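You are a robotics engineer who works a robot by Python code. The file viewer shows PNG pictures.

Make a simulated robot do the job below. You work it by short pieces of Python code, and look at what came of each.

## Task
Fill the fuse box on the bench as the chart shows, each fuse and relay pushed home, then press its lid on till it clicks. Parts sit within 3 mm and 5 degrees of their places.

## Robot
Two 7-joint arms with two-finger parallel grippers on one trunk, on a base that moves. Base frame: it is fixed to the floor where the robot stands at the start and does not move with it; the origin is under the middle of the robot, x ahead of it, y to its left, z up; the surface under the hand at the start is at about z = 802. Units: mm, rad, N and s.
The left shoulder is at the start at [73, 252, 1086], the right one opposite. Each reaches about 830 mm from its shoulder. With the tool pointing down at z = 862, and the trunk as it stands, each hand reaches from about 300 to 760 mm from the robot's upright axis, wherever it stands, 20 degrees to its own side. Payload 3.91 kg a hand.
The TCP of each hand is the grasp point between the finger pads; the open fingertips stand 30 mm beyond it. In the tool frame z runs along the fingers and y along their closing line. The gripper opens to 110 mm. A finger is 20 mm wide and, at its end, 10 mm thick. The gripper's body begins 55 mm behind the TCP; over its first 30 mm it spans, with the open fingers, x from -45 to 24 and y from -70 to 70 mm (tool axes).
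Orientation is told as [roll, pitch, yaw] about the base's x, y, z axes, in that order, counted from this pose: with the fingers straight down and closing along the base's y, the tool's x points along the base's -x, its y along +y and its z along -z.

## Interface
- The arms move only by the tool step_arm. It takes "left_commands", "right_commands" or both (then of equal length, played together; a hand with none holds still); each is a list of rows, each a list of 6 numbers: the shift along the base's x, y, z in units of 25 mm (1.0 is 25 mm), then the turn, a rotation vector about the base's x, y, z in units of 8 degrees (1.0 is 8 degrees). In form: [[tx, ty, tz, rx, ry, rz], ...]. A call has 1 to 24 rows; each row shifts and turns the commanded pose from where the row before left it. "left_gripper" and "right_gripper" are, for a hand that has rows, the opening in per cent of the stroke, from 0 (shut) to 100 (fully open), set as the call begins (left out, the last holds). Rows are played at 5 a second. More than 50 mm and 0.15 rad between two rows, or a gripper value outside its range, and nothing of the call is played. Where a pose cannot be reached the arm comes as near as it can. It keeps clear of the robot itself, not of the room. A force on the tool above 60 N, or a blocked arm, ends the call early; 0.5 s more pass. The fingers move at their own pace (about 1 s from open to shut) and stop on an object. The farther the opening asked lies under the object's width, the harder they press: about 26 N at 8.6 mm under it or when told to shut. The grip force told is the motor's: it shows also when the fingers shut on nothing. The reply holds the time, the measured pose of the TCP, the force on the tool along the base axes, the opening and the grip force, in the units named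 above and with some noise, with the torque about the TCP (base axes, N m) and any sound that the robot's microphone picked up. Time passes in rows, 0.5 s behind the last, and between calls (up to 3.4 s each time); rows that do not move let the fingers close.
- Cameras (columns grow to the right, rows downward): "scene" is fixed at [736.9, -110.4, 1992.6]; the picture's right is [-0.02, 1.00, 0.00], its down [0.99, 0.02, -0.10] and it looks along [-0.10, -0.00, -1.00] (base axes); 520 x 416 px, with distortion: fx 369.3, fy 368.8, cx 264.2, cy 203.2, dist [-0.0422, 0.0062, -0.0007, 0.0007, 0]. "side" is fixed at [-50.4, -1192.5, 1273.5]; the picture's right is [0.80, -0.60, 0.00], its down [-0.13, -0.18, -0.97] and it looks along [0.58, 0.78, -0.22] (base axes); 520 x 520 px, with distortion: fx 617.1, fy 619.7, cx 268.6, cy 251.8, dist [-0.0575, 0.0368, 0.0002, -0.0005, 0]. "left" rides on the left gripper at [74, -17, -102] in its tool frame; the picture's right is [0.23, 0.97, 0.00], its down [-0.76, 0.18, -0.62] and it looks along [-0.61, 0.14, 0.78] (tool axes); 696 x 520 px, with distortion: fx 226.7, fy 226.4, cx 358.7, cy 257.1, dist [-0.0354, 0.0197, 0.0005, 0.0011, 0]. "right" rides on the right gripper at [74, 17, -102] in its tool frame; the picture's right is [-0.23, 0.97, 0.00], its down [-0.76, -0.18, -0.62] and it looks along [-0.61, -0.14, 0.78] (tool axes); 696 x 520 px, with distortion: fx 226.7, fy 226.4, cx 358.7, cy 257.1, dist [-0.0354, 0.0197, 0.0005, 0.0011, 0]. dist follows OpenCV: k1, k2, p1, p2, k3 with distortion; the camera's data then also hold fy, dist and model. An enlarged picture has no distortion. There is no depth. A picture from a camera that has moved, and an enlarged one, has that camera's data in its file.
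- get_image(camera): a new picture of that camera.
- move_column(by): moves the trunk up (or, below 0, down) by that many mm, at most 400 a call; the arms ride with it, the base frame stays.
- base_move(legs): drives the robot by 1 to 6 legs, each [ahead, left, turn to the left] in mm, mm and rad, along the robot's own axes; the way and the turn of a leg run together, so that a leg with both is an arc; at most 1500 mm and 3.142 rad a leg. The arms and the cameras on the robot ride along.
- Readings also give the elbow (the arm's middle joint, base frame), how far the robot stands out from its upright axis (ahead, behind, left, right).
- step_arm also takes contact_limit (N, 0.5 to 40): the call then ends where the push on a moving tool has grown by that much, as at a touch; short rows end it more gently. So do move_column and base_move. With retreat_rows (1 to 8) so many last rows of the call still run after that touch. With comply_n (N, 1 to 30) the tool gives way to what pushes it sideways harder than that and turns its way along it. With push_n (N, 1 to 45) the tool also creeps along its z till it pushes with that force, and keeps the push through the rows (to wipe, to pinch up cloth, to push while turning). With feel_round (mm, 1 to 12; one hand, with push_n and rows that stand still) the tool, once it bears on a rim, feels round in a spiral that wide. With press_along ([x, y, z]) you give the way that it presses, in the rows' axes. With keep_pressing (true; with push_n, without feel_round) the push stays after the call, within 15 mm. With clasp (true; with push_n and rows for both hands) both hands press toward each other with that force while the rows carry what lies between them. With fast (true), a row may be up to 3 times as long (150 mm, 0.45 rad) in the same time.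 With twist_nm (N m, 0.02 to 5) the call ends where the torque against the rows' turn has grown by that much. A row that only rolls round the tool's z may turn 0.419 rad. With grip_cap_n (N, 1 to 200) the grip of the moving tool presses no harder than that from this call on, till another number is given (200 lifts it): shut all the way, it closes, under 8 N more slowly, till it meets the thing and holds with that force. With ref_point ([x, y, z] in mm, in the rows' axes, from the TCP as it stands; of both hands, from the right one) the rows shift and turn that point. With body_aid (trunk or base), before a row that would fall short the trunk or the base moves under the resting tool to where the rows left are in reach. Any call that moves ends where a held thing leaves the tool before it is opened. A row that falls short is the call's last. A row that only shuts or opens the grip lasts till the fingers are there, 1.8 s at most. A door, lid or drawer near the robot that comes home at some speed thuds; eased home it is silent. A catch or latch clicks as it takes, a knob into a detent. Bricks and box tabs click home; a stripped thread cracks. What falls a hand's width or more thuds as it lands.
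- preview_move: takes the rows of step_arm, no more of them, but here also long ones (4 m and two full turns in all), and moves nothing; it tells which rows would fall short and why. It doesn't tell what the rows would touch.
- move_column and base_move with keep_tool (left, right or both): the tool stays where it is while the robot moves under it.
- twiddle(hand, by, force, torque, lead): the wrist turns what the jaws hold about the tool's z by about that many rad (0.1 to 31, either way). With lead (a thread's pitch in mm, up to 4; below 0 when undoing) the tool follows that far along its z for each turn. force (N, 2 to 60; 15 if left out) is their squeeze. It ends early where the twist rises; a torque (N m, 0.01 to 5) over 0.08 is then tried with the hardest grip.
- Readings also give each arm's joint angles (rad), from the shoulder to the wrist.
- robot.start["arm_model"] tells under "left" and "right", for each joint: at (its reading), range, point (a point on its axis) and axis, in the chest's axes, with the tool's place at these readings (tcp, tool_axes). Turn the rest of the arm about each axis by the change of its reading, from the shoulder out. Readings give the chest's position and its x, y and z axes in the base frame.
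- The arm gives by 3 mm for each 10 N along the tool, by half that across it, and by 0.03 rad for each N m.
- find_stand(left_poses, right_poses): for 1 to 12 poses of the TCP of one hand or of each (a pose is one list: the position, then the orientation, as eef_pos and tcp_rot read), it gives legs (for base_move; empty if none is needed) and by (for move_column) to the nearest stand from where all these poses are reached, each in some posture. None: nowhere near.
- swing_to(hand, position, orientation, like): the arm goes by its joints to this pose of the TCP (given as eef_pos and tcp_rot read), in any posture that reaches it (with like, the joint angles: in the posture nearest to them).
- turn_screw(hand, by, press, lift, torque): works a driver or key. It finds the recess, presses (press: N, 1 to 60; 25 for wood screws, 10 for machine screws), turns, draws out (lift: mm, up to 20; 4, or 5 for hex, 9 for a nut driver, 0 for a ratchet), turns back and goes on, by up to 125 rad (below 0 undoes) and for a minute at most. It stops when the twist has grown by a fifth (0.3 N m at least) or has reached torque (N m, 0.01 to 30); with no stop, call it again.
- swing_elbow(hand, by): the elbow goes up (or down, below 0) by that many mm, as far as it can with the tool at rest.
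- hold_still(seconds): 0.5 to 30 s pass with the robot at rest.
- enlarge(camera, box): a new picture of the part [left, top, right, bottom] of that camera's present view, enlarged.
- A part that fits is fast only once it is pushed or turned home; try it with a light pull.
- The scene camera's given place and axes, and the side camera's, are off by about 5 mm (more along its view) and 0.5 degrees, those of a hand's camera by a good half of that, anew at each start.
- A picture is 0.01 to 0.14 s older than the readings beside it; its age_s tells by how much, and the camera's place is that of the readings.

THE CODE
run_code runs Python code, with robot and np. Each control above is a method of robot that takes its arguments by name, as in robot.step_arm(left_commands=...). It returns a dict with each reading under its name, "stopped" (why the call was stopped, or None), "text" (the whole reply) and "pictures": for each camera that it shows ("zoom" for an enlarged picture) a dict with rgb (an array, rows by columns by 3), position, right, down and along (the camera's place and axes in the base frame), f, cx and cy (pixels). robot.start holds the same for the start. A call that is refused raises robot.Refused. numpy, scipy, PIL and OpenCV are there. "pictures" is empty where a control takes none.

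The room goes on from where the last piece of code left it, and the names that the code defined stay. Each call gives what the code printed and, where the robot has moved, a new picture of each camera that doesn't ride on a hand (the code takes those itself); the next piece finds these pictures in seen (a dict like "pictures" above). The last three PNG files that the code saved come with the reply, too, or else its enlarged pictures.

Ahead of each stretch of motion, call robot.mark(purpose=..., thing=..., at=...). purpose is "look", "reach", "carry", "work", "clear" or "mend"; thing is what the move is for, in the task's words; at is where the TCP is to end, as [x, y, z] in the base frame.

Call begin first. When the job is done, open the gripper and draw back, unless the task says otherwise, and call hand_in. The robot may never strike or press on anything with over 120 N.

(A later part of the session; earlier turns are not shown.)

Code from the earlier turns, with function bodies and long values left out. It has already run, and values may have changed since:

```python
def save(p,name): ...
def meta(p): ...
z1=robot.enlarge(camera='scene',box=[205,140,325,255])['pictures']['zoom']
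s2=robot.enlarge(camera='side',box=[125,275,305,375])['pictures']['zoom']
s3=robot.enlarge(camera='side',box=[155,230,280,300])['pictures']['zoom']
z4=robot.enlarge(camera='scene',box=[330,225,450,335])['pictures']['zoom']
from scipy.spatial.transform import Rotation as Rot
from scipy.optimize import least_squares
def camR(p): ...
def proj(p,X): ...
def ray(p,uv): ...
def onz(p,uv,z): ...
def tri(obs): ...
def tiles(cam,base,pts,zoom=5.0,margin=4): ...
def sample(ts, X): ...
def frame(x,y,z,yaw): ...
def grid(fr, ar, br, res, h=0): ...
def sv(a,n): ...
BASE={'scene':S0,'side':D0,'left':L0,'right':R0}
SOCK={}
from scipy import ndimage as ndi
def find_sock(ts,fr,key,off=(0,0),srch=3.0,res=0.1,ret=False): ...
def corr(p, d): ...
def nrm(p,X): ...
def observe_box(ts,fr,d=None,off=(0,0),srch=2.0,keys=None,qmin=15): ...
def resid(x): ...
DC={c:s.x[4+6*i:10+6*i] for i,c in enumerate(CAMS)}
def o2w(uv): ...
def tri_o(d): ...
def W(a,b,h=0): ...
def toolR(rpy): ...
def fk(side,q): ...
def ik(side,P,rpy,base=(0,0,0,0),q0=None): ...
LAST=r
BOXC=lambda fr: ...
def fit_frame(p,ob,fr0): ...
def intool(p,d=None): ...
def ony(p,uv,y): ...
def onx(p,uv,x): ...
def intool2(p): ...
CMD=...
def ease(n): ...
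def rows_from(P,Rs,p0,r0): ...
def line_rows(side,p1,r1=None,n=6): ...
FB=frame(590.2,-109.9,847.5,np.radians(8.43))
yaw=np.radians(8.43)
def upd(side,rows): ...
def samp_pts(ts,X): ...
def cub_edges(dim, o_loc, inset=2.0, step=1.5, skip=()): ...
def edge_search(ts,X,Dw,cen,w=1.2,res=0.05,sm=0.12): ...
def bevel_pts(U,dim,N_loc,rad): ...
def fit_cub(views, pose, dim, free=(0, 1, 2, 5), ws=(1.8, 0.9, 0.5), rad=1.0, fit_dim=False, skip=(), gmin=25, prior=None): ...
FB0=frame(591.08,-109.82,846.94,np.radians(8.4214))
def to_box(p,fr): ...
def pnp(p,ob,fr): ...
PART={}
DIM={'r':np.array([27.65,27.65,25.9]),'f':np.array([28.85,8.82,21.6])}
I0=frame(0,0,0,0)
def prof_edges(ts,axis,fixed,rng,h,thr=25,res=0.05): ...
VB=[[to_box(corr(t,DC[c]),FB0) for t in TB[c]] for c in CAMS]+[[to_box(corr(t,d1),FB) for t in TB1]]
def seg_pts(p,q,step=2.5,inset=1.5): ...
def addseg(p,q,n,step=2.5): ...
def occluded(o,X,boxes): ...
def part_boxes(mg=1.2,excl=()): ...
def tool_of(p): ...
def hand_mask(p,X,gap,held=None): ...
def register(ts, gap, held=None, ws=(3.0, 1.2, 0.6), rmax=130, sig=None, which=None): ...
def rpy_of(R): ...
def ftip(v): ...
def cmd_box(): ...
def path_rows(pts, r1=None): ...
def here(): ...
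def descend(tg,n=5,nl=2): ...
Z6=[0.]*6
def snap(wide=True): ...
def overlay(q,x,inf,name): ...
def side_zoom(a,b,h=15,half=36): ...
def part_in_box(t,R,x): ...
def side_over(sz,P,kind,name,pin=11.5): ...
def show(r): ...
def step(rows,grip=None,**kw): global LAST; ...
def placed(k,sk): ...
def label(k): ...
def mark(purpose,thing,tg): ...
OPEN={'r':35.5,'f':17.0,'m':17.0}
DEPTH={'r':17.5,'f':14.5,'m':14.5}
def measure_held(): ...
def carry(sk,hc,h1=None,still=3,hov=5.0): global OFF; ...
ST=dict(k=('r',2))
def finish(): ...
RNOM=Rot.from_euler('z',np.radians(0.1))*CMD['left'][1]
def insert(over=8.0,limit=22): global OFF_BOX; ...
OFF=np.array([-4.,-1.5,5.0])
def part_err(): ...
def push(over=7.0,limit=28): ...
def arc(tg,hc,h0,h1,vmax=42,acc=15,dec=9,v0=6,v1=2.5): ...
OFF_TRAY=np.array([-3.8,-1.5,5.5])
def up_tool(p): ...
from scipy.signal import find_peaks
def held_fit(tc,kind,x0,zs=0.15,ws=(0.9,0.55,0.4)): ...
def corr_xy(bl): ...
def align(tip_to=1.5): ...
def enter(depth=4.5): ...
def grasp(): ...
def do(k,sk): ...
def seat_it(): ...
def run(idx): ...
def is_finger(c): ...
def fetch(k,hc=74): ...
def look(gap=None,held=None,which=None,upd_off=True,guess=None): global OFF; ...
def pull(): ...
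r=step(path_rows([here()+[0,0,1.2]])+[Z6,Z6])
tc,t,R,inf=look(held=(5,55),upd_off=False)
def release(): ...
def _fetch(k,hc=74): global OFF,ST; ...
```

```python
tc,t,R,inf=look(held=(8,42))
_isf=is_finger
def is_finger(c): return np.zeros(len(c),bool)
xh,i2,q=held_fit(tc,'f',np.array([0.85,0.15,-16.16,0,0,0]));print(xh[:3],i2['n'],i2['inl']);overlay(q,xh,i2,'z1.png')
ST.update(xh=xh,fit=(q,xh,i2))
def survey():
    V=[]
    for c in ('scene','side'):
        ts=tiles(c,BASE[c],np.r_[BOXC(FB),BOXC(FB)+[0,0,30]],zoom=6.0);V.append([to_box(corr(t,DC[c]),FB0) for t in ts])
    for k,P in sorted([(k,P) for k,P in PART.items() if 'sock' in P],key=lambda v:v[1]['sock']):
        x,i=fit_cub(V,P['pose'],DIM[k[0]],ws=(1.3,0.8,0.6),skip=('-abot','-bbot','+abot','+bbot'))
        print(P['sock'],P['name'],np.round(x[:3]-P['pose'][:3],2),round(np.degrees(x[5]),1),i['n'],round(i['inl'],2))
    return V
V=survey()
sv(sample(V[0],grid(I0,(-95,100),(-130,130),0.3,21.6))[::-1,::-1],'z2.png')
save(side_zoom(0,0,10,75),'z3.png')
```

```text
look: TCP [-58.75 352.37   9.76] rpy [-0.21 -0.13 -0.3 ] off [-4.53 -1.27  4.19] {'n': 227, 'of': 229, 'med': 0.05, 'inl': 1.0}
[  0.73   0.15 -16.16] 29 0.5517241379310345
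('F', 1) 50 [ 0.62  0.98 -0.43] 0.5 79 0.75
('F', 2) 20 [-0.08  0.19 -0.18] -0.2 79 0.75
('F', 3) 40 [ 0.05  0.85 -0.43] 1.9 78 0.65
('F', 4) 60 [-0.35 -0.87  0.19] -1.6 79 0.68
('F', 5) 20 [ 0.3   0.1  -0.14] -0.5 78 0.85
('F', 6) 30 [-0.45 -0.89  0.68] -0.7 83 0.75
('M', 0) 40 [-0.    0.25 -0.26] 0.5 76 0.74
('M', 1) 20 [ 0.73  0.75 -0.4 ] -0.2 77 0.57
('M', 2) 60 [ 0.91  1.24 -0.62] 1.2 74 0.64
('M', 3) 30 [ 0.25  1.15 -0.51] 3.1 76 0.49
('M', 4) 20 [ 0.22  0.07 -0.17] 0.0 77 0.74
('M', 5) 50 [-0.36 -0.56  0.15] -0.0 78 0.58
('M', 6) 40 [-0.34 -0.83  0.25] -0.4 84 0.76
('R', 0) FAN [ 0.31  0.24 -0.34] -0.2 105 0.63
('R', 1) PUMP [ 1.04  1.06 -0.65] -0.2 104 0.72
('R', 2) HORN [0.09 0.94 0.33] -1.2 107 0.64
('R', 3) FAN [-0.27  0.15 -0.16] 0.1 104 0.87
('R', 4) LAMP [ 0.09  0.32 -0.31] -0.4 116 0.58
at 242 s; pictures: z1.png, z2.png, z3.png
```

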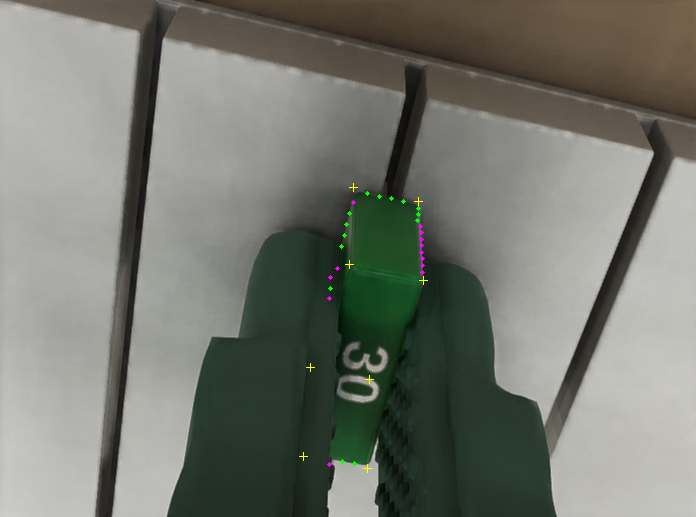

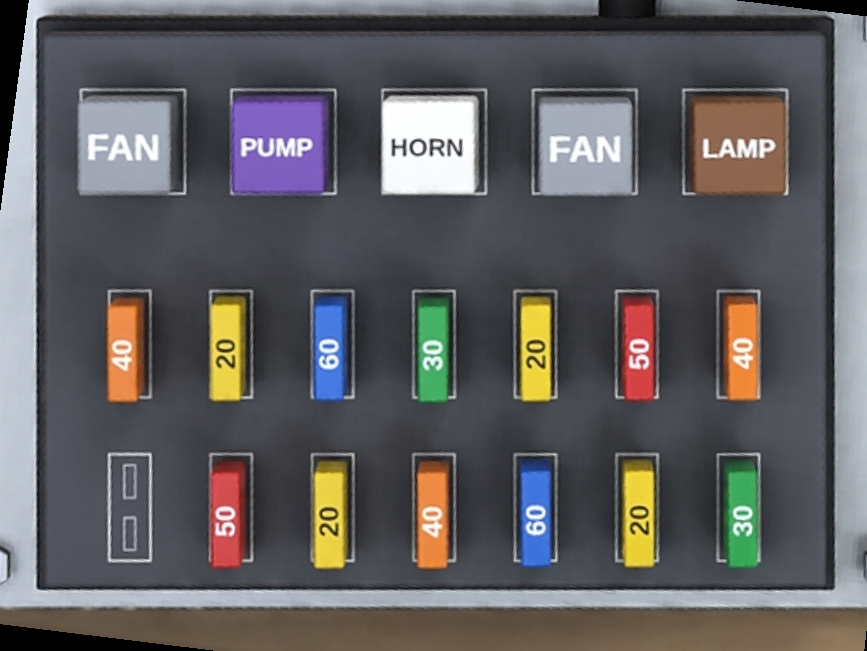

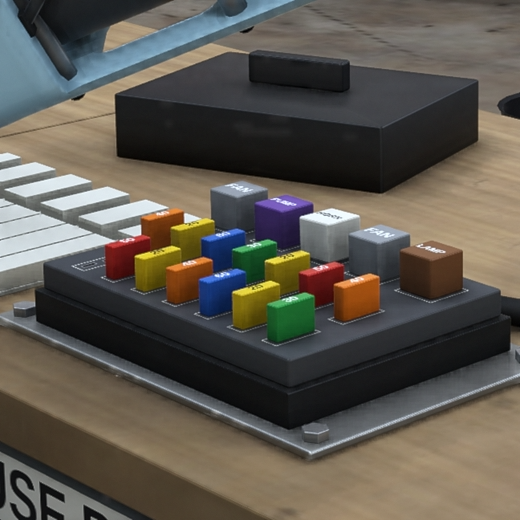

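```python
def heights(V):
    out={}
    for k,P in sorted([(k,P) for k,P in PART.items() if 'sock' in P],key=lambda v:v[1]['sock']):
        x,i=fit_cub([V],P['pose'],DIM[k[0]],free=(2,),ws=(1.3,0.8,0.6),skip=('-abot','-bbot','+abot','+bbot','-a+b','+a-b','-a-b','+a+b'))
        out[P['sock']]=round(x[2]-P['pose'][2],2)
    return out
print(heights(V[1]))
P,yw=carry(('F',0),68,still=1,hov=5.5)
ok=seat_it();print(ok)
save(ST['tc'][0],'z1.png');save(side_zoom(56,0,10,22),'z2.png');save(side_zoom(-56,-80,10,22),'z3.png')
```

```text
{('F', 1): np.float64(-0.07), ('F', 2): np.float64(-0.13), ('F', 3): np.float64(-0.13), ('F', 4): np.float64(-0.14), ('F', 5): np.float64(-0.07), ('F', 6): np.float64(0.31), ('M', 0): np.float64(-0.19), ('M', 1): np.float64(-0.1), ('M', 2): np.float64(-0.15), ('M', 3): np.float64(-0.19), ('M', 4): np.float64(-0.12), ('M', 5): np.float64(-0.08), ('M', 6): np.float64(-0.08), ('R', 0): np.float64(-0.23), ('R', 1): np.float64(-0.19), ('R', 2): np.float64(0.68), ('R', 3): np.float64(-0.25), ('R', 4): np.float64(-0.22)}
 t 244.6 z 900.5 F [0.3, 0.1, -0.4] T [0.01, -0.04, 0.02] gap 7.7 gf 25.7 stop None []
  look: TCP [-55.9   94.55  57.63] rpy [-0.15 -0.1  -0.29] off [-2.57 -0.1   6.08] {'n': 129, 'of': 129, 'med': 0.021, 'inl': 1.0}
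  in hand [  0.65   0.15 -16.15] 0.37 part err [0.78 1.65] tip height 7.88 yaw -0.29
 t 245.5 z 892.1 F [-0.2, 1.1, 0.2] T [0.01, -0.02, 0.03] gap 7.7 gf 26.3 stop None []
  look: TCP [-57.23  93.38  50.07] rpy [-0.19 -0.04 -0.29] off [-3.41 -0.1   4.89] {'n': 117, 'of': 117, 'med': 0.022, 'inl': 1.0}
  in hand [  0.65   0.15 -16.15] 0.42 part err [-0.57  0.48] tip height 0.32 yaw -0.29
 t 246.6 z 890.0 F [1.3, 2.6, 3.2] T [0.11, -0.04, 0.0] gap 7.7 gf 26.0 stop None []
  look: TCP [-57.02  92.65  45.98] rpy [ 0.03 -0.21 -0.2 ] off [-3.77 -0.78  5.62] {'n': 111, 'of': 113, 'med': 0.02, 'inl': 1.0}
  pins in by 3.77 lateral [-0.36 -0.26]
 t 247.9 z 880.3 F [-0.3, 5.6, 19.3] T [0.13, 0.16, 0.03] gap 7.7 gf 26.3 stop None ['heard: snap']
  look: TCP [-56.96  92.69  37.54] rpy [ 0.02 -0.19 -0.21] off [-3.71 -0.74 11.68] {'n': 112, 'of': 112, 'med': 0.023, 'inl': 1.0}
  seat error [-0.3  -0.22 -0.21] snap True
 t 248.8 z 880.4 F [-1.5, 1.2, -4.4] T [0.15, 0.03, 0.06] gap 7.7 gf 25.5 stop None []
  look: TCP [-56.75  92.66  37.58] rpy [ 0.08  0.08 -0.22] off [-3.5  -0.77  2.07] {'n': 112, 'of': 112, 'med': 0.02, 'inl': 1.0}
  pull -4.4 rise 0.03 holds True
True
at 249 s; pictures: scene, side, z1.png, z2.png, z3.png
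```

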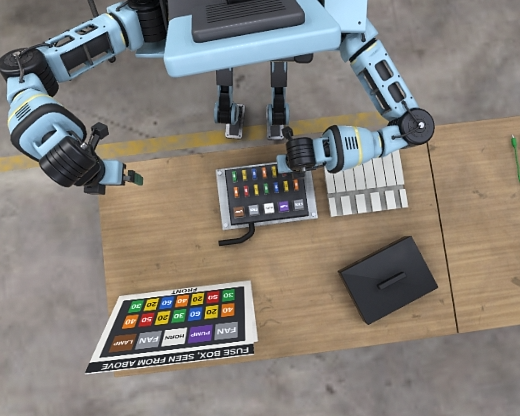

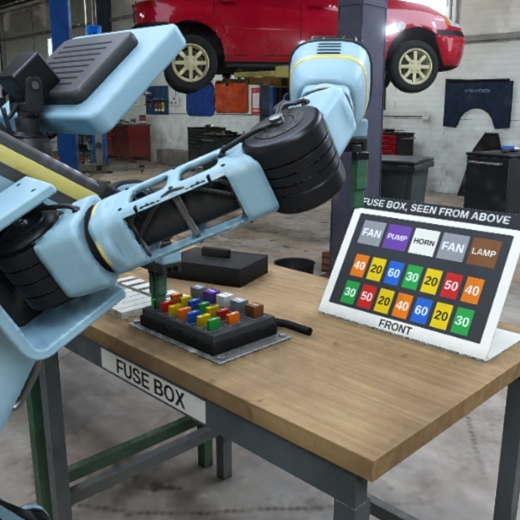

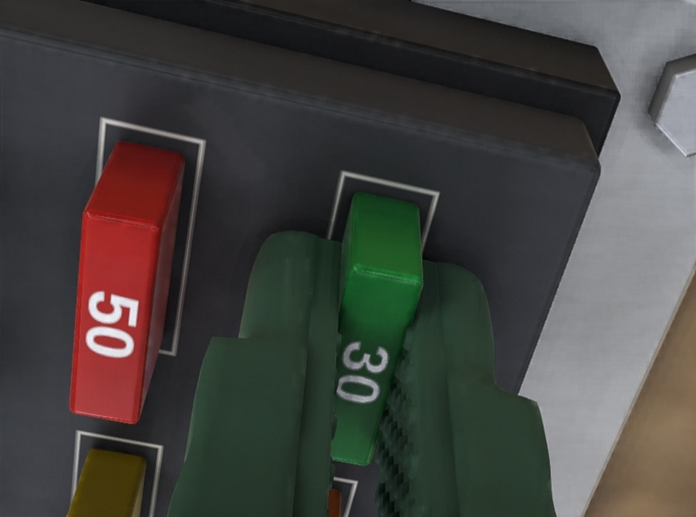

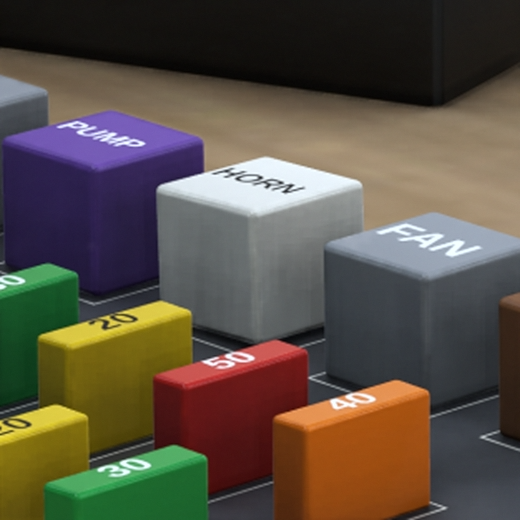

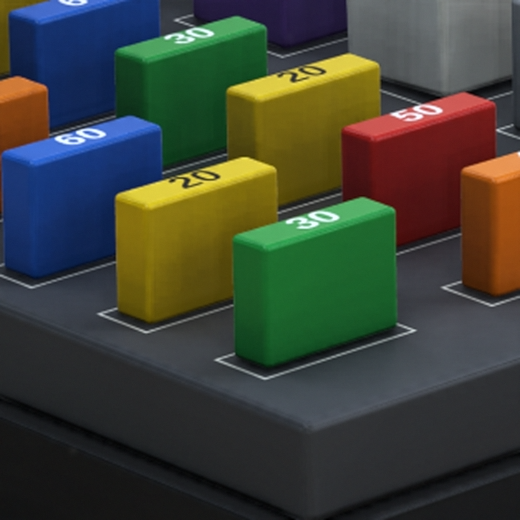

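```python
print(z4['f'],s3['f'])
z4c=to_box(corr(z4,DC['scene']),FB0);s3c=to_box(corr(s3,DC['side']),FB0)
C=[]
for a,b in [((75,181),(353,276)),((339,43),(33,235)),((441,235),(166,185)),((176,374),(470,218))]:
    X,e=tri([(z4c,a),(s3c,b)]);C.append(X);print(X,e)
C=np.array(C);lc=C.mean(0);lyaw=np.arctan2(*(C[3]+C[2]-C[0]-C[1])[[1,0]]);print(lc,np.degrees(lyaw),np.linalg.norm(C[0]-C[1]),np.linalg.norm(C[0]-C[3]))
LW=np.array([FB0[0]+FB0[1]@c for c in C])
VL=[[to_box(corr(t,DC[c]),FB0) for t in tiles(c,BASE[c],np.r_[LW+[0,0,25],LW-[0,0,60]],zoom=6.0)] for c in ('scene',)]+[[s3c]]
VL[1]=[to_box(corr(t,DC['side']),FB0) for t in tiles('side',BASE['side'],np.r_[LW+[0,0,25],LW-[0,0,60]],zoom=6.0)]+[s3c]
xl,il=fit_cub(VL,np.r_[lc,0,0,lyaw],[172,243,55],fit_dim=True,ws=(4,2,1.2),gmin=8,rad=0.7);print(xl[:3],np.degrees(xl[5]),xl[6:],il['n'],il['inl'],il['med'])
fl=frame(*xl[:3],xl[5])
sv(sample(VL[0],grid(fl,(-100,100),(-135,135),0.3,0)),'z1.png')
Gz=fl[0]+np.stack(np.broadcast_arrays(-7.0,np.arange(70,-70,-0.2)[None,:],np.arange(40,-20,-0.2)[:,None]),-1)@fl[1].T
sv(sample([s3c],Gz)*2.2,'z2.png')
sv(sample(VL[0],grid(fl,(-30,30),(-60,60),0.15,22))*2,'z3.png')
```

```text
1371.6 2562.0
[280.97 196.32   5.92] [array([ 0.4, -0.6]), array([1.1, 0.2])]
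[196.92 427.54   6.87] [array([-0.3,  0.2]), array([-0.3,  0.1])]
[359.98 485.93   6.54] [array([ 0.6, -1. ]), array([1.4, 0.3])]
[443.7  254.16   7.16] [array([-0.6,  0.6]), array([-0.9,  0.1])]
[320.39 340.99   6.62] 19.633203336905765 246.02557703058244 172.71532586238217
[319.57 339.64   7.83] 19.745698901739864 [177.54 247.26  53.48] 1187 0.7632687447346251 0.07246843394263812
at 249 s; pictures: z1.png, z2.png, z3.png
```

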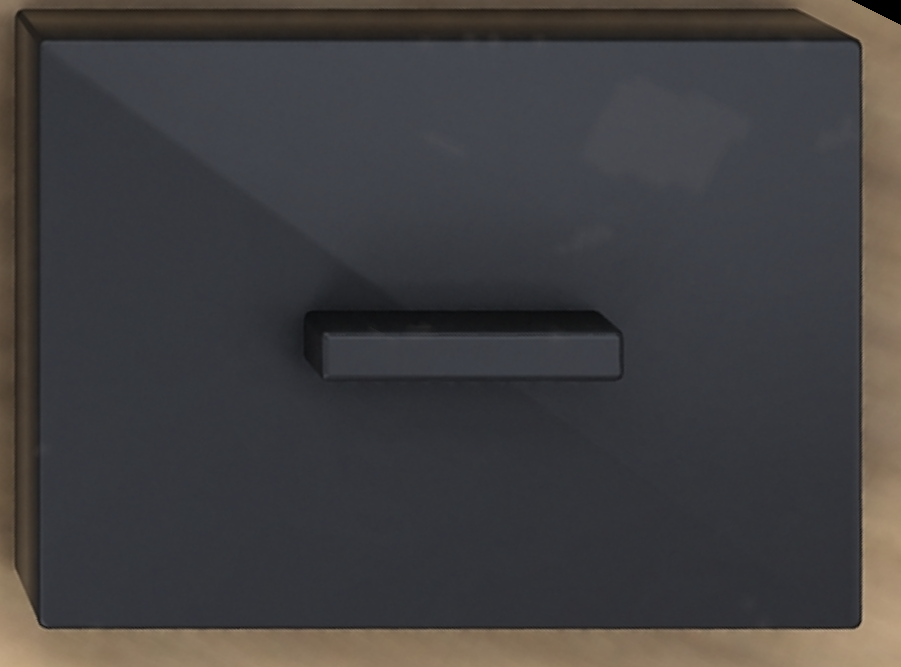

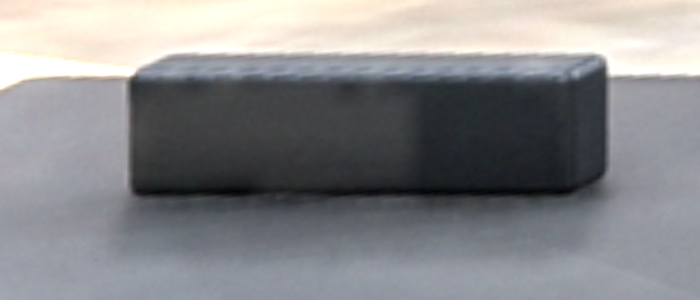

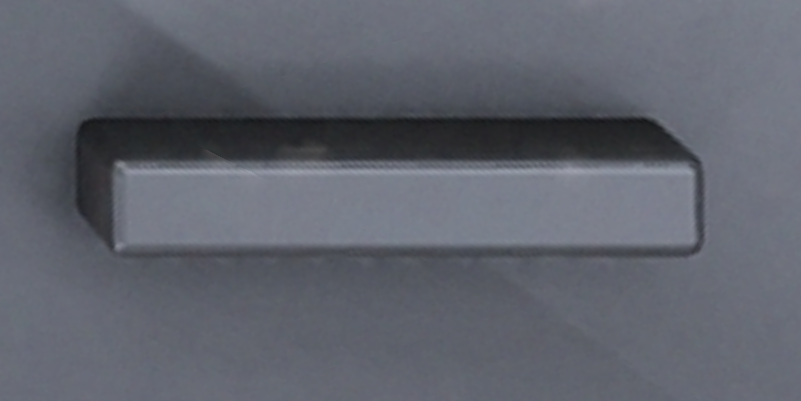

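```python
is_finger=_isf
release()
r=step(path_rows(descend(np.r_[here()[:2],62],3,1)));assert r['stopped'] is None
OFF=np.array([-3.5,-1.5,4.0])
def press_part(sk,top,name,grip=None):
    global OFF
    hov=SOCK[sk]+[0,0,top+30+7]
    mark('mend',name,SOCK[sk]+[0,0,top+30])
    r=step(path_rows(arc(hov,72,63,hov[2]+3,vmax=36),RNOM)+[Z6],grip=grip);assert r['stopped'] is None
    tc,t,R,inf=look();ST['tc']=tc
    return t
t=press_part(('F',6),22.0,'30 A fuse, front right',grip=0)
save(ST['tc'][0],'z1.png');save(side_zoom(-56,-93,25,22),'z2.png')
```

```text
t 249.8 z 880.5 F [-0.1, -0.1, 0.4] T [0.01, -0.01, 0.01] gap 16.9 gf 0.1 stop None []
 t 250.8 z 903.9 F [-0.3, -0.3, 0.4] T [-0.02, -0.01, -0.01] gap 16.9 gf 0.1 stop None []
 t 252.8 z 902.4 F [-0.3, -0.8, 0.6] T [0.0, -0.02, -0.02] gap 0.4 gf 20.3 stop None []
  look: TCP [-55.97 -92.15  59.11] rpy [ 0.07 -0.07 -0.22] off [-3.47 -0.65  4.11] {'n': 81, 'of': 81, 'med': 0.01, 'inl': 1.0}
at 253 s; pictures: scene, side, z1.png, z2.png
```

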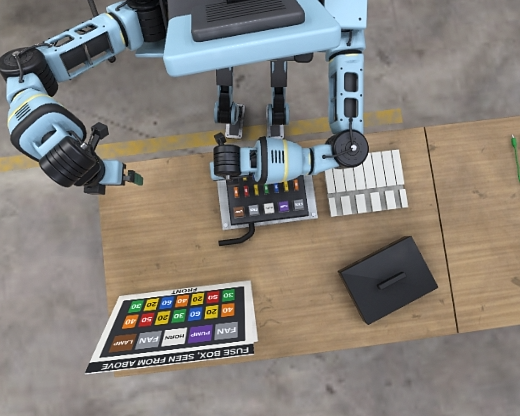

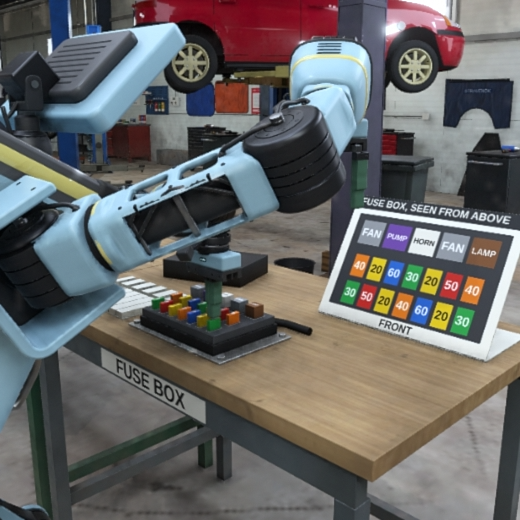

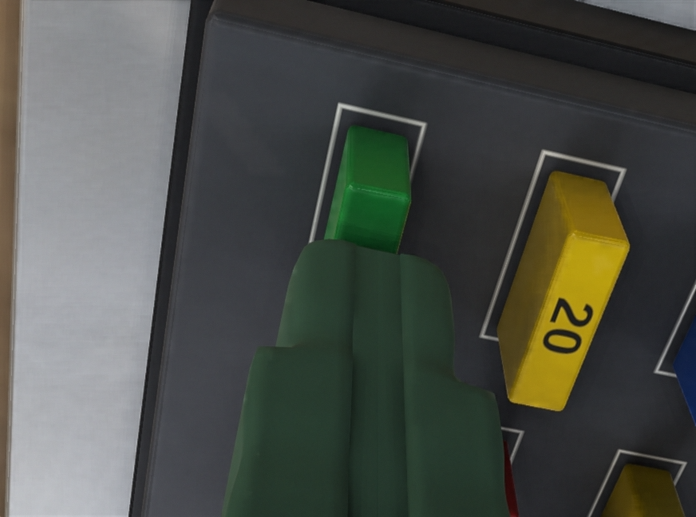

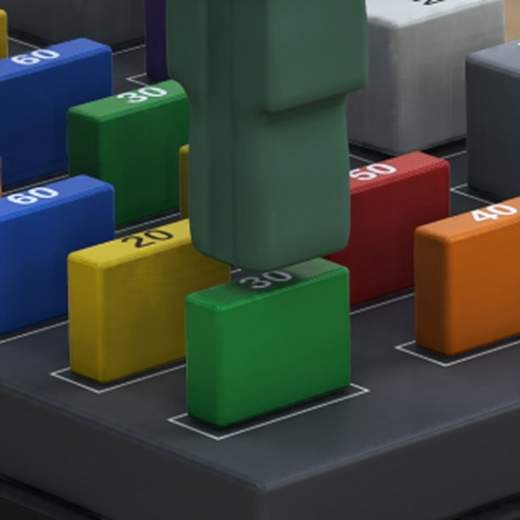

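```python
def press_down(sk,d):
    p=here();tg=np.r_[SOCK[sk][:2],p[2]-d]
    r=step(path_rows(descend(tg,4,1))+[Z6],contact_limit=25)
    if r['stopped']: CMD['left'][0][2]=r['left_eef_pos'][2]-0.5
    tc,t,R,inf=look(upd_off=False);return t
t=press_down(('F',6),12.0)
if LAST['left_force'][2]<11: t=press_down(('F',6),3.0)
TIPX=t[2]-21.5;print('fingertip beyond TCP',TIPX)
t=press_part(('R',2),26.9+TIPX-30,'HORN relay')
save(ST['tc'][0],'z1.png');save(side_zoom(56,0,25,22),'z2.png')
```

```text
t 254.0 z 897.5 F [0.4, 1.7, 17.8] T [0.12, 0.03, 0.02] gap 0.4 gf 20.4 stop None []
  look: TCP [-56.1  -92.68  54.62] rpy [-0.   -0.21 -0.19] off [-3.57 -0.33 11.62] {'n': 78, 'of': 78, 'med': 0.009, 'inl': 1.0}
fingertip beyond TCP 33.11745403839247
 t 255.9 z 909.1 F [-0.2, -0.8, 0.1] T [-0.01, 0.0, 0.01] gap 0.4 gf 20.2 stop None []
  look: TCP [57.13 -1.87 66.35] rpy [ 0.02  0.05 -0.23] off [-2.34 -2.52  3.44] {'n': 210, 'of': 261, 'med': 0.025, 'inl': 1.0}
at 256 s; pictures: scene, side, z1.png, z2.png
```

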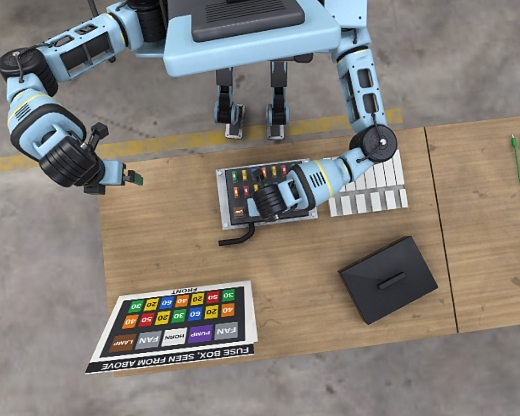

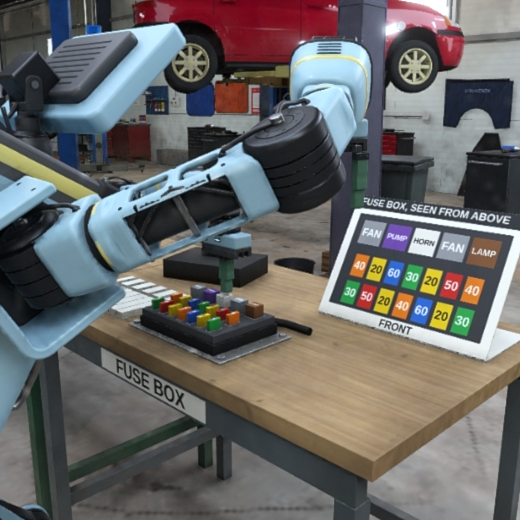

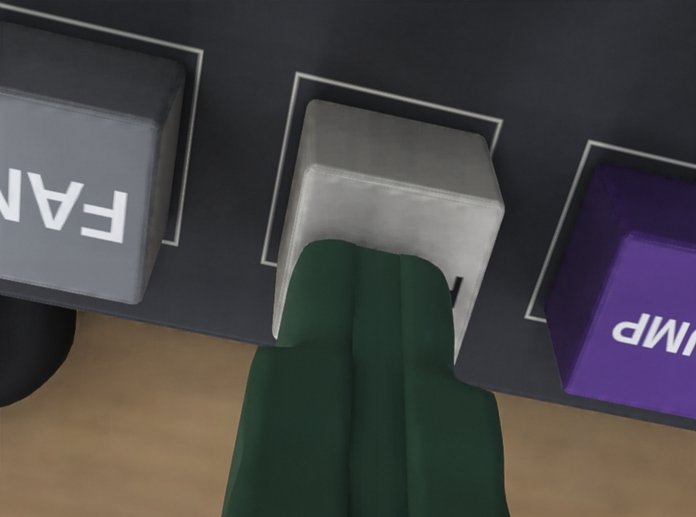

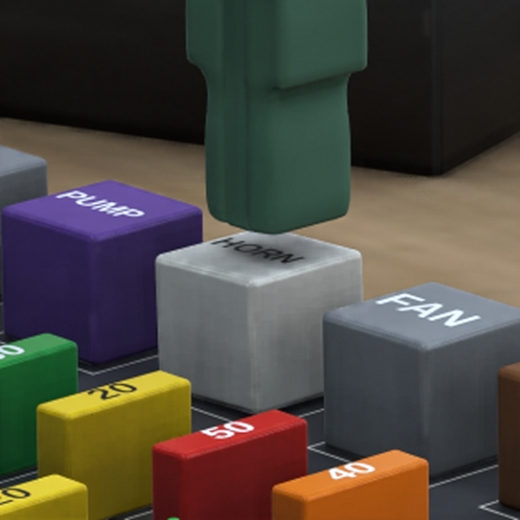

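```python
t=press_down(('R',2),14.8);print('top at',t[2]-TIPX)
LY=xl[5]
lidW=W(xl[0]+3.3,xl[1]+1.5,xl[2]+35-4.2);print(lidW)
pl=[list(lidW)+[0,0,yaw+LY],list(lidW+[0,0,110])+[0,0,yaw+LY],list(W(7,1,140))+[0,0,yaw],list(W(7,1,62))+[0,0,yaw]]
pl=[[float(v) for v in p] for p in pl]
print(robot.find_stand(left_poses=pl)['text'])
for base in [(200,-120,0,0),(230,-120,0,0),(220,-80,0,0),(250,-100,0,0),(220,-120,0.1,0)]:
    print(base)
    for P in pl:
        q,e,m,el=ik('left',P[:3],P[3:],base,LAST['left_joint angles']);print('  ',np.round(P[:3]),round(e,1),q,round(m.min(),2),m.argmin(),np.round(el))
print(LAST['robot x, y, heading'],LAST['stands out'])
save(robot.enlarge(camera='scene',box=[150,0,380,184])['pictures']['zoom'],'z1.png')
```

```text
t 257.1 z 901.1 F [-1.7, 1.3, 13.6] T [0.07, 0.04, -0.03] gap 0.4 gf 20.6 stop None []
  look: TCP [55.18 -0.04 59.14] rpy [-0.09 -0.18 -0.18] off [-3.16 -2.56 11.03] {'n': 221, 'of': 273, 'med': 0.024, 'inl': 1.0}
top at 26.01933833625438
[859.57 274.89 886.13]
legs: [[150.0, 75.0, 0.0], [0.0, 0.0, -0.262]]
by: 0.0
(200, -120, 0, 0)
   [860. 275. 886.] 0.0 [ 2.07  0.66 -1.53  0.89  1.54 -1.57  0.71] 0.44 5 [ 553.  313. 1078.]
   [860. 275. 996.] 0.0 [ 2.29  0.62 -1.61  0.81  1.63 -1.72  0.68] 0.28 5 [ 556.  302. 1138.]
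   [ 597. -108.  988.] 0.0 [ 2.37  0.3  -1.56  1.94  1.84 -1.56  1.78] 0.45 5 [ 588.  201. 1173.]
   [ 597. -108.  910.] 0.0 [ 2.23  0.29 -1.66  1.97  1.66 -1.48  1.82] 0.53 5 [ 598.  200. 1125.]
(230, -120, 0, 0)
   [860. 275. 886.] 0.0 [ 2.08  0.79 -1.55  1.12  1.55 -1.56  0.82] 0.45 5 [ 559.  346. 1080.]
   [860. 275. 996.] 0.0 [ 2.31  0.75 -1.62  1.06  1.66 -1.72  0.8 ] 0.29 5 [ 561.  337. 1138.]
   [ 597. -108.  988.] 0.0 [ 2.38  0.3  -1.55  2.03  1.85 -1.55  1.88] 0.46 5 [ 618.  200. 1176.]
   [ 597. -108.  910.] 0.0 [ 2.24  0.29 -1.66  2.07  1.66 -1.47  1.92] 0.45 3 [ 628.  198. 1128.]
(220, -80, 0, 0)
   [860. 275. 886.] 0.0 [ 2.08  0.71 -1.56  1.11  1.56 -1.56  0.89] 0.45 5 [ 565.  366. 1081.]
   [860. 275. 996.] 0.0 [ 2.31  0.68 -1.63  1.05  1.67 -1.71  0.86] 0.3 5 [ 566.  357. 1141.]
   [ 597. -108.  988.] 0.0 [ 2.38  0.18 -1.55  1.89  1.85 -1.55  1.86] 0.46 5 [ 613.  200. 1177.]
   [ 597. -108.  910.] 0.0 [ 2.24  0.17 -1.65  1.93  1.67 -1.47  1.9 ] 0.54 5 [ 624.  198. 1127.]
(250, -100, 0, 0)
   [860. 275. 886.] 0.0 [ 2.08  0.83 -1.56  1.27  1.56 -1.56  0.93] 0.45 5 [ 569.  378. 1081.]
   [860. 275. 996.] 0.0 [ 2.32  0.8  -1.63  1.22  1.68 -1.72  0.91] 0.29 5 [ 570.  371. 1139.]
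   [ 597. -108.  988.] 0.0 [ 2.39  0.23 -1.54  2.03  1.86 -1.54  1.95] 0.47 5 [ 641.  198. 1180.]
   [ 597. -108.  910.] 0.0 [ 2.25  0.22 -1.65  2.08  1.67 -1.46  1.99] 0.44 3 [ 651.  194. 1130.]
(220, -120, 0.1, 0)
   [860. 275. 886.] 0.0 [ 2.08  0.54 -1.54  0.85  1.54 -1.57  0.71] 0.44 5 [ 553.  311. 1078.]
   [860. 275. 996.] 0.0 [ 2.27  0.49 -1.57  0.77  1.62 -1.73  0.67] 0.28 5 [ 556.  299. 1137.]
   [ 597. -108.  988.] 0.0 [ 2.38  0.18 -1.55  1.9   1.84 -1.55  1.77] 0.46 5 [ 583.  200. 1176.]
   [ 597. -108.  910.] 0.0 [ 2.24  0.18 -1.65  1.94  1.67 -1.47  1.8 ] 0.54 5 [ 593.  200. 1127.]
[100.5, -180.2, -0.004] [596.0, 307.0, 414.0, 536.0]
at 257 s; pictures: scene, side, z1.png
```

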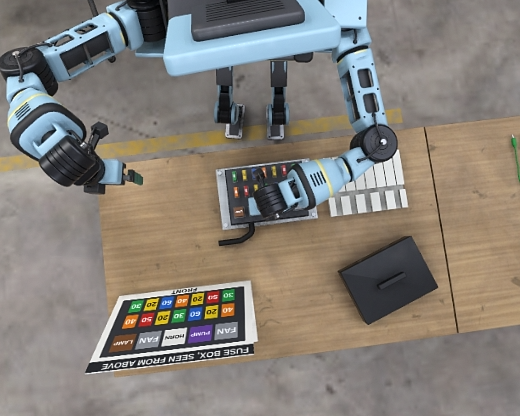

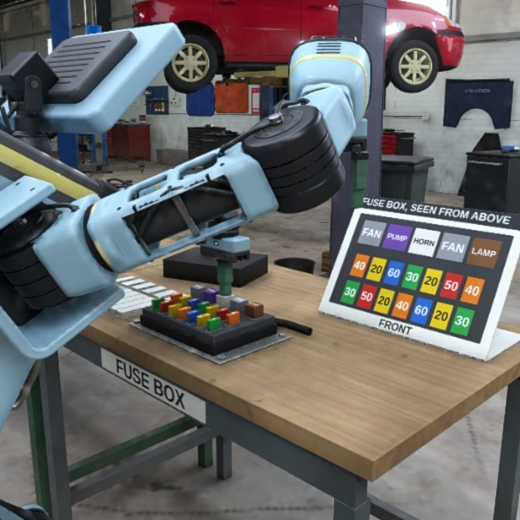

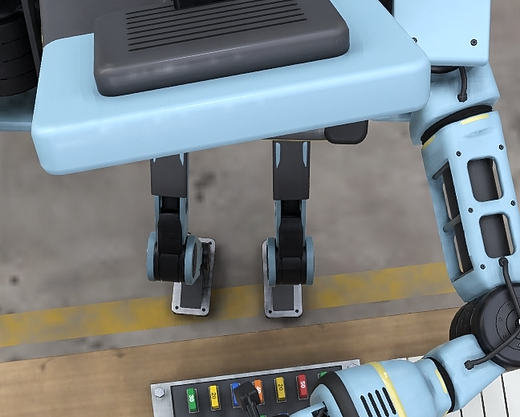

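```python
OFF=np.array([-3.3,-1.6,4.2])
BM=np.array([120.,75.,0])
hovL=np.array([xl[0],xl[1],92.])
tg=hovL-BM@FB[1]
RL=Rot.from_euler('z',LY)*RNOM
mark('reach','lid',np.r_[xl[:2],xl[2]+35])
pts=arc(tg,96,70,92);rows=path_rows(pts,RL)
print(robot.preview_move(left_commands=[[float(v) for v in w] for w in rows])['text'])
# the fingers stay shut for the first lift off the relay
r=step(rows[:2]);assert r['stopped'] is None
r=step(rows[2:],grip=106)
V=[[to_box(corr(t,DC[c]),FB0) for t in tiles(c,BASE[c],np.r_[BOXC(FB),BOXC(FB)+[0,0,30]],zoom=6.0)] for c in ('scene','side')]
print({k:float(v) for k,v in heights(V[1]).items()})
sv(sample(V[0],grid(I0,(-95,100),(-130,130),0.3,21.6))[::-1,::-1],'z2.png')
save(side_zoom(0,0,10,75),'z3.png')
```

```text
every row is in reach
 t 257.9 z 928.7 F [-0.1, 0.9, -0.4] T [-0.02, 0.0, -0.01] gap 0.4 gf 20.2 stop None []
 t 260.1 z 934.5 F [0.8, -0.5, 0.2] T [0.03, -0.01, -0.01] gap 106.4 gf 0.1 stop None []
{('F', 0): -0.35, ('F', 1): 0.0, ('F', 2): -0.13, ('F', 3): -0.13, ('F', 4): -0.13, ('F', 5): -0.07, ('F', 6): -0.26, ('M', 0): -0.2, ('M', 1): -0.11, ('M', 2): -0.14, ('M', 3): -0.19, ('M', 4): -0.11, ('M', 5): -0.08, ('M', 6): -0.08, ('R', 0): -0.24, ('R', 1): -0.17, ('R', 2): -0.13, ('R', 3): -0.25, ('R', 4): -0.21}
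at 260 s; pictures: scene, side, z2.png, z3.png
```

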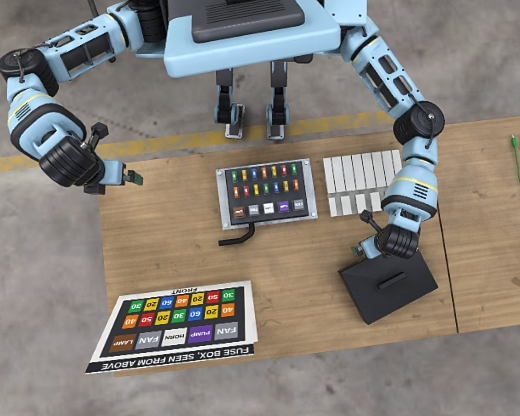

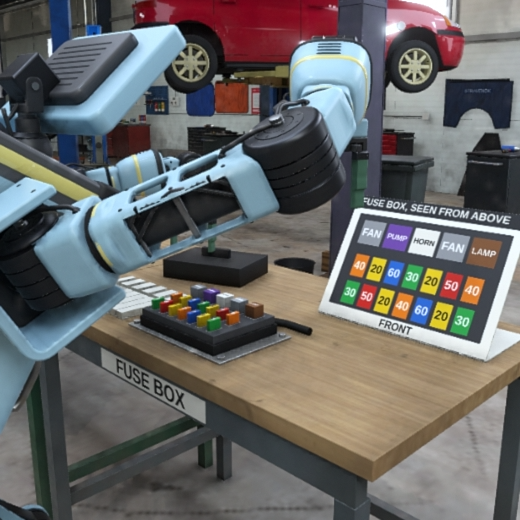

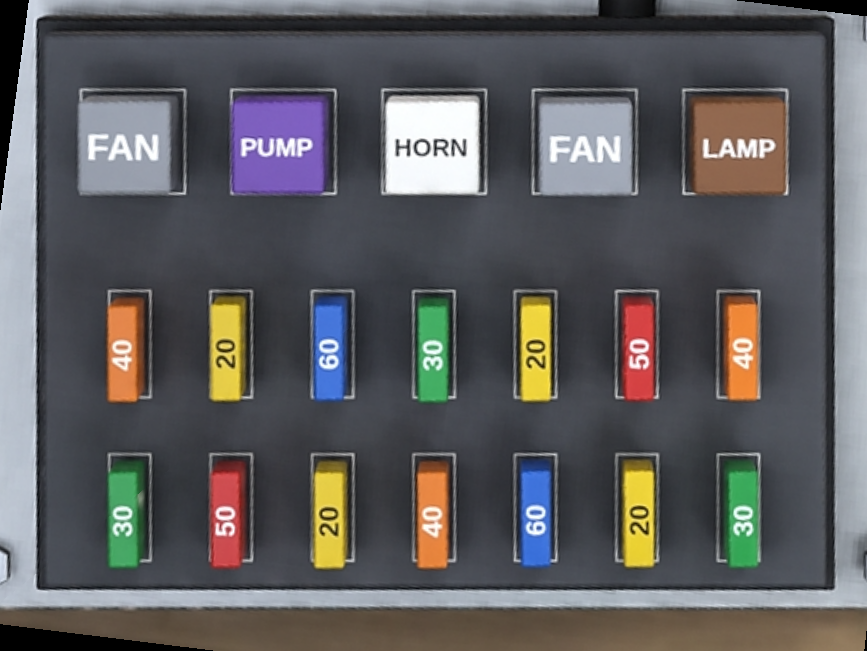

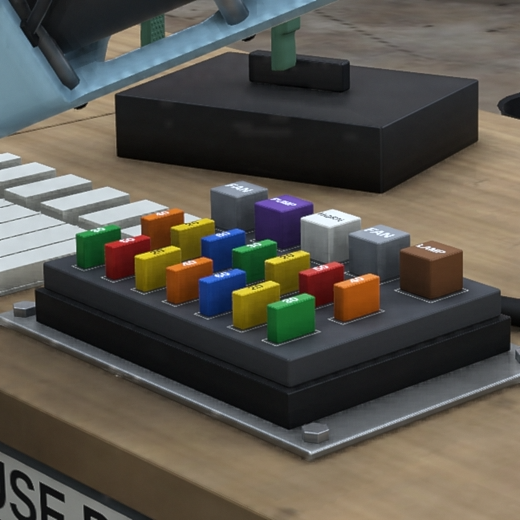

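```python
def prof(ts,p0,dirv,rng,spread,thr=8,res=0.05):
    s=np.arange(rng[0],rng[1],res);C=0
    for u in np.linspace(-1,1,9):
        C=C+samp_pts(ts,np.array(p0)+u*np.array(spread)+s[:,None]*np.array(dirv)).mean(1)/9
    g=ndi.gaussian_filter1d(C,0.25/res,order=1)/res
    return [(float(round(s[i],2)),int(g[i])) for i in find_peaks(np.abs(g),height=thr,distance=10)[0]]
xb,ib=fit_cub(VB,np.array([4,0,0,0,0,0.]),[168.5,238,16],fit_dim=True,ws=(1.5,1.0,0.7),gmin=8,rad=0.7,skip=('-abot','-bbot','+abot','+bbot'),prior=[(2,0,0.01),(8,16,0.01)]);print('upper',xb[:3],np.degrees(xb[5]),xb[6:],ib['n'],ib['inl'])
xb2,ib2=fit_cub(VB,np.array([4,0,-16,0,0,0.]),[176,246,25],fit_dim=True,ws=(2.5,1.2,0.7),gmin=8,rad=0.7);print('lower',xb2[:3],np.degrees(xb2[5]),xb2[6:],ib2['n'],ib2['inl'])
xp,ip=fit_cub(VB,np.array([4,0,-41,0,0,0.]),[200,310,4],fit_dim=True,ws=(8,4,2,1),gmin=15,rad=0.3);print('plate',xp[:3],np.degrees(xp[5]),xp[6:],ip['n'],ip['inl'])
sv(sample([z1c:=to_box(corr(z1,DC['scene']),FB0)],grid(I0,(-120,130),(-170,170),0.4,-41)),'z1.png')
Gz=np.stack(np.broadcast_arrays(np.arange(-110,110,0.25)[None,:],-119.0,np.arange(15,-60,-0.125)[:,None]),-1)
sv(sample([to_box(corr(s2,DC['side']),FB0)],Gz)*2,'z2.png')
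before=LAST
mark('reach','lid',np.r_[xl[:2],xl[2]+35])
r=robot.base_move(legs=[[120,75,0]]);LAST=r;show(r);print(r['left_eef_pos'],r['left_tcp_rot'],r['robot x, y, heading'],before['left_eef_pos'],before['left_tcp_rot'])
save(robot.get_image(camera='left')['pictures']['left'],'z3.png')
```

```text
upper [ 3.63  1.04 -0.53] -0.010778286687931238 [170.03 241.25  16.  ] 1295 0.8038610038610039
lower [  3.97   0.05 -15.  ] 0.005139436301847392 [177.7  247.55  24.96] 1903 0.7178139779295849
plate [  3.98  -0.16 -42.82] 0.027593968374158687 [198.63 309.33  -1.89] 1879 0.6391697711548696
 t 261.8 z 934.2 F [0.4, 0.2, 0.4] T [0.02, 0.04, 0.0] gap 106.4 gf 0.1 stop None []
[854.9, 275.0, 934.2] [0.001, 0.003, 0.488] [217.7, -105.9, -0.001] [739.2, 201.9, 934.5] [0.001, 0.003, 0.487]
at 262 s; pictures: scene, side, z1.png, z2.png, z3.png
```

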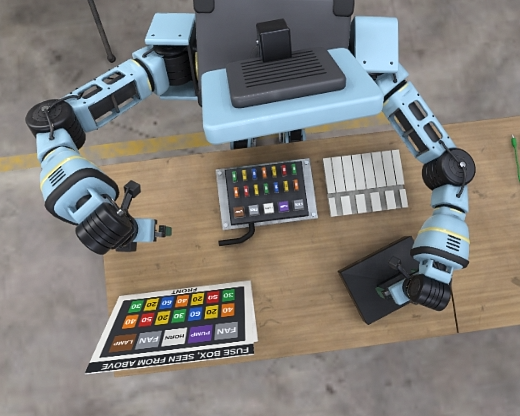

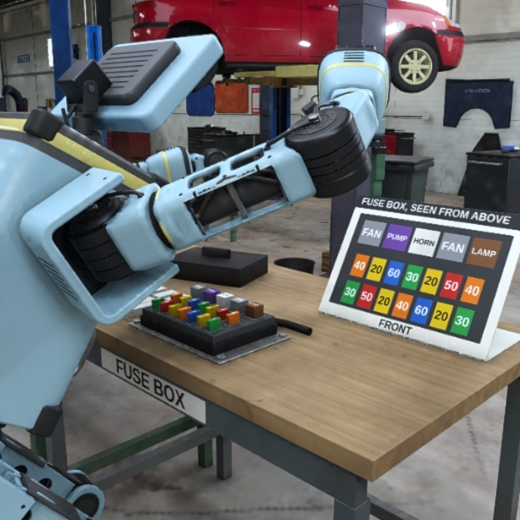

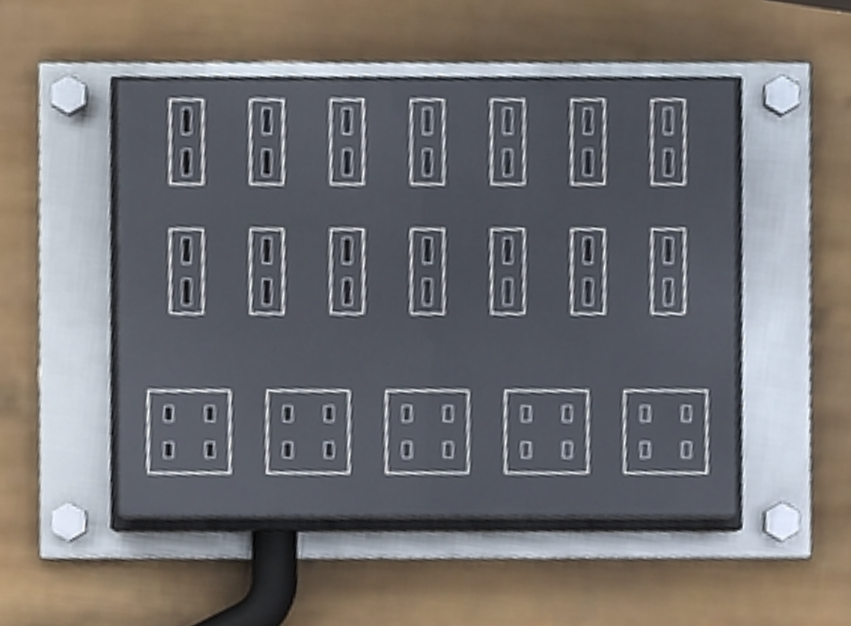

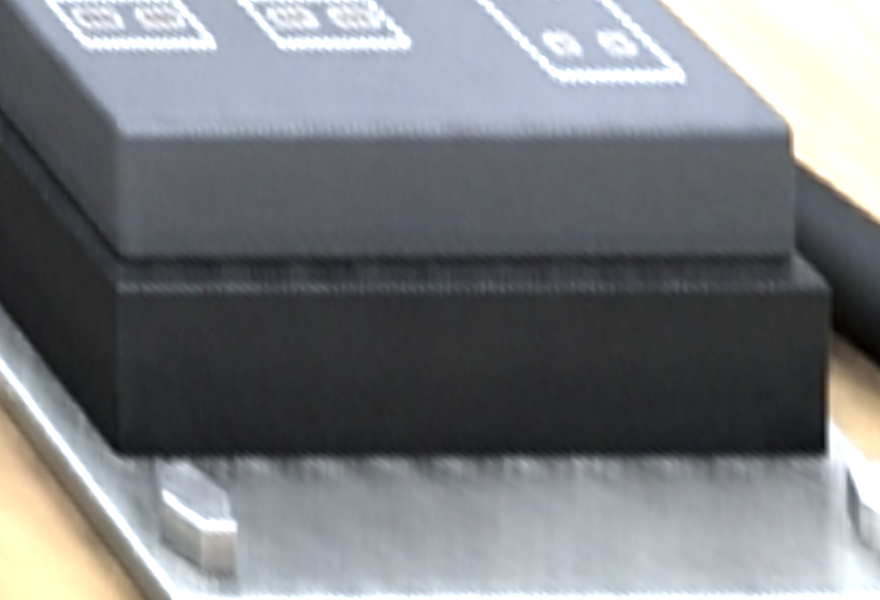

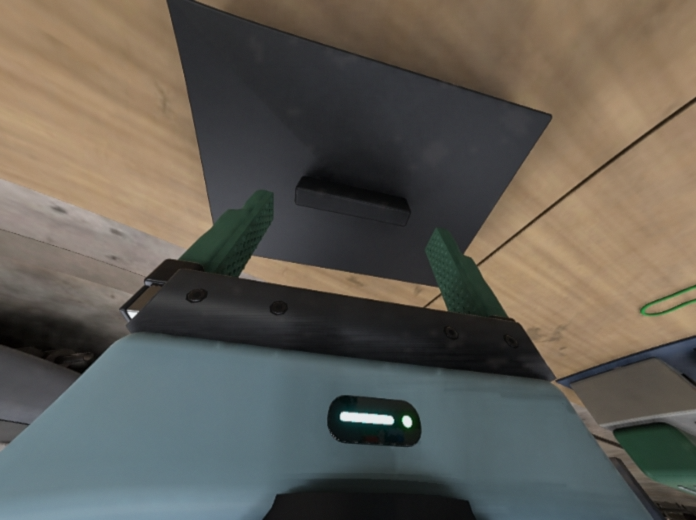

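```python
CMD['left']=[np.array(LAST['left_eef_pos'],float),Rot.from_euler('z',0.002)*CMD['left'][1]]
LD=np.array([177.5,247.4,53.5])
def snap_lid():
    bx=[[230,110,480,297],[60,0,360,224],[330,20,630,244],[60,110,360,334],[330,130,630,354],[0,0,696,520]]
    return [robot.enlarge(camera='left',box=b)['pictures']['zoom'] for b in bx[:5]]
def lid_in_hand(x0,gap,ws=(8,4,2,1),free=(0,1,2,3,4,5)):
    ts=[up_tool(p) for p in snap_lid()];x=np.array(x0,float)
    for w in ws:
        R=Rot.from_euler('xyz',x[3:6]).as_matrix();o=ts[0]['position']
        U,D,T=cub_edges(LD,(o-x[:3])@R,inset=5,step=3);X=x[:3]+(U*[LD[0]/2,LD[1]/2,LD[2]])@R.T
        pp=dict(ts[0]);m=hand_mask(pp,X,gap+0)
        for sh in (-w-1,w+1): m|=hand_mask(pp,X+[sh,0,0],gap)|hand_mask(pp,X+[0,sh,0],gap)
        U,D,X=U[~m],D[~m],X[~m]
        Y,N,g,ci,co=edge_search(ts,X,D@R.T,x[:3]+R@[0,0,-25],w,res=0.08,sm=0.25)
        ok=(g>10)&(ci.sum(1)>5)&(co.sum(1)>5);U,D,Y,N=U[ok],D[ok],Y[ok],N[ok];bev=0.7*(np.abs(N@R).sum(1)-1)
        def f(v):
            xx=x.copy();xx[list(free)]=v;R=Rot.from_euler('xyz',xx[3:6]).as_matrix()
            n=np.cross(D@R.T,Y-o);n/=np.linalg.norm(n,axis=1)[:,None];n*=np.sign((n*N).sum(1))[:,None]
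            return np.r_[((xx[:3]+(U*[LD[0]/2,LD[1]/2,LD[2]])@R.T-Y)*n).sum(1)-bev,xx[3:5]/0.02*0.1]
        s=least_squares(f,x[list(free)],loss='cauchy',f_scale=max(0.15,w/5),x_scale='jac');x[list(free)]=s.x
    print('  lid in hand',x[:3],np.degrees(x[3:6]),len(U),round(float(np.mean(np.abs(s.fun)<0.3)),2))
    return x,ts
guess=np.r_[((W(*xl[:3])+[-3.3,-1.6,0]*np.array([-1,-1,0]))-np.array(LAST['left_eef_pos']))@Rot.from_euler('z',0.488).as_matrix(),0,0,0];guess[2]=xl[2]-92
print(guess)
xh,ts=lid_in_hand(guess,106)
fl2=(xh[:3],Rot.from_euler('xyz',xh[3:6]).as_matrix())
sv(sample(ts,grid(fl2,(-100,100),(-135,135),0.3,0))*1.5,'z1.png')
sv(sample(ts,grid(fl2,(-30,30),(-60,60),0.15,24))*2.5,'z2.png')
```

```text
[  4.12  -2.73 -84.17   0.     0.     0.  ]
  lid in hand [  3.35  -1.16 -83.88] [-0.07 -0.12  0.23] 216 1.0
at 262 s; pictures: z1.png, z2.png
```

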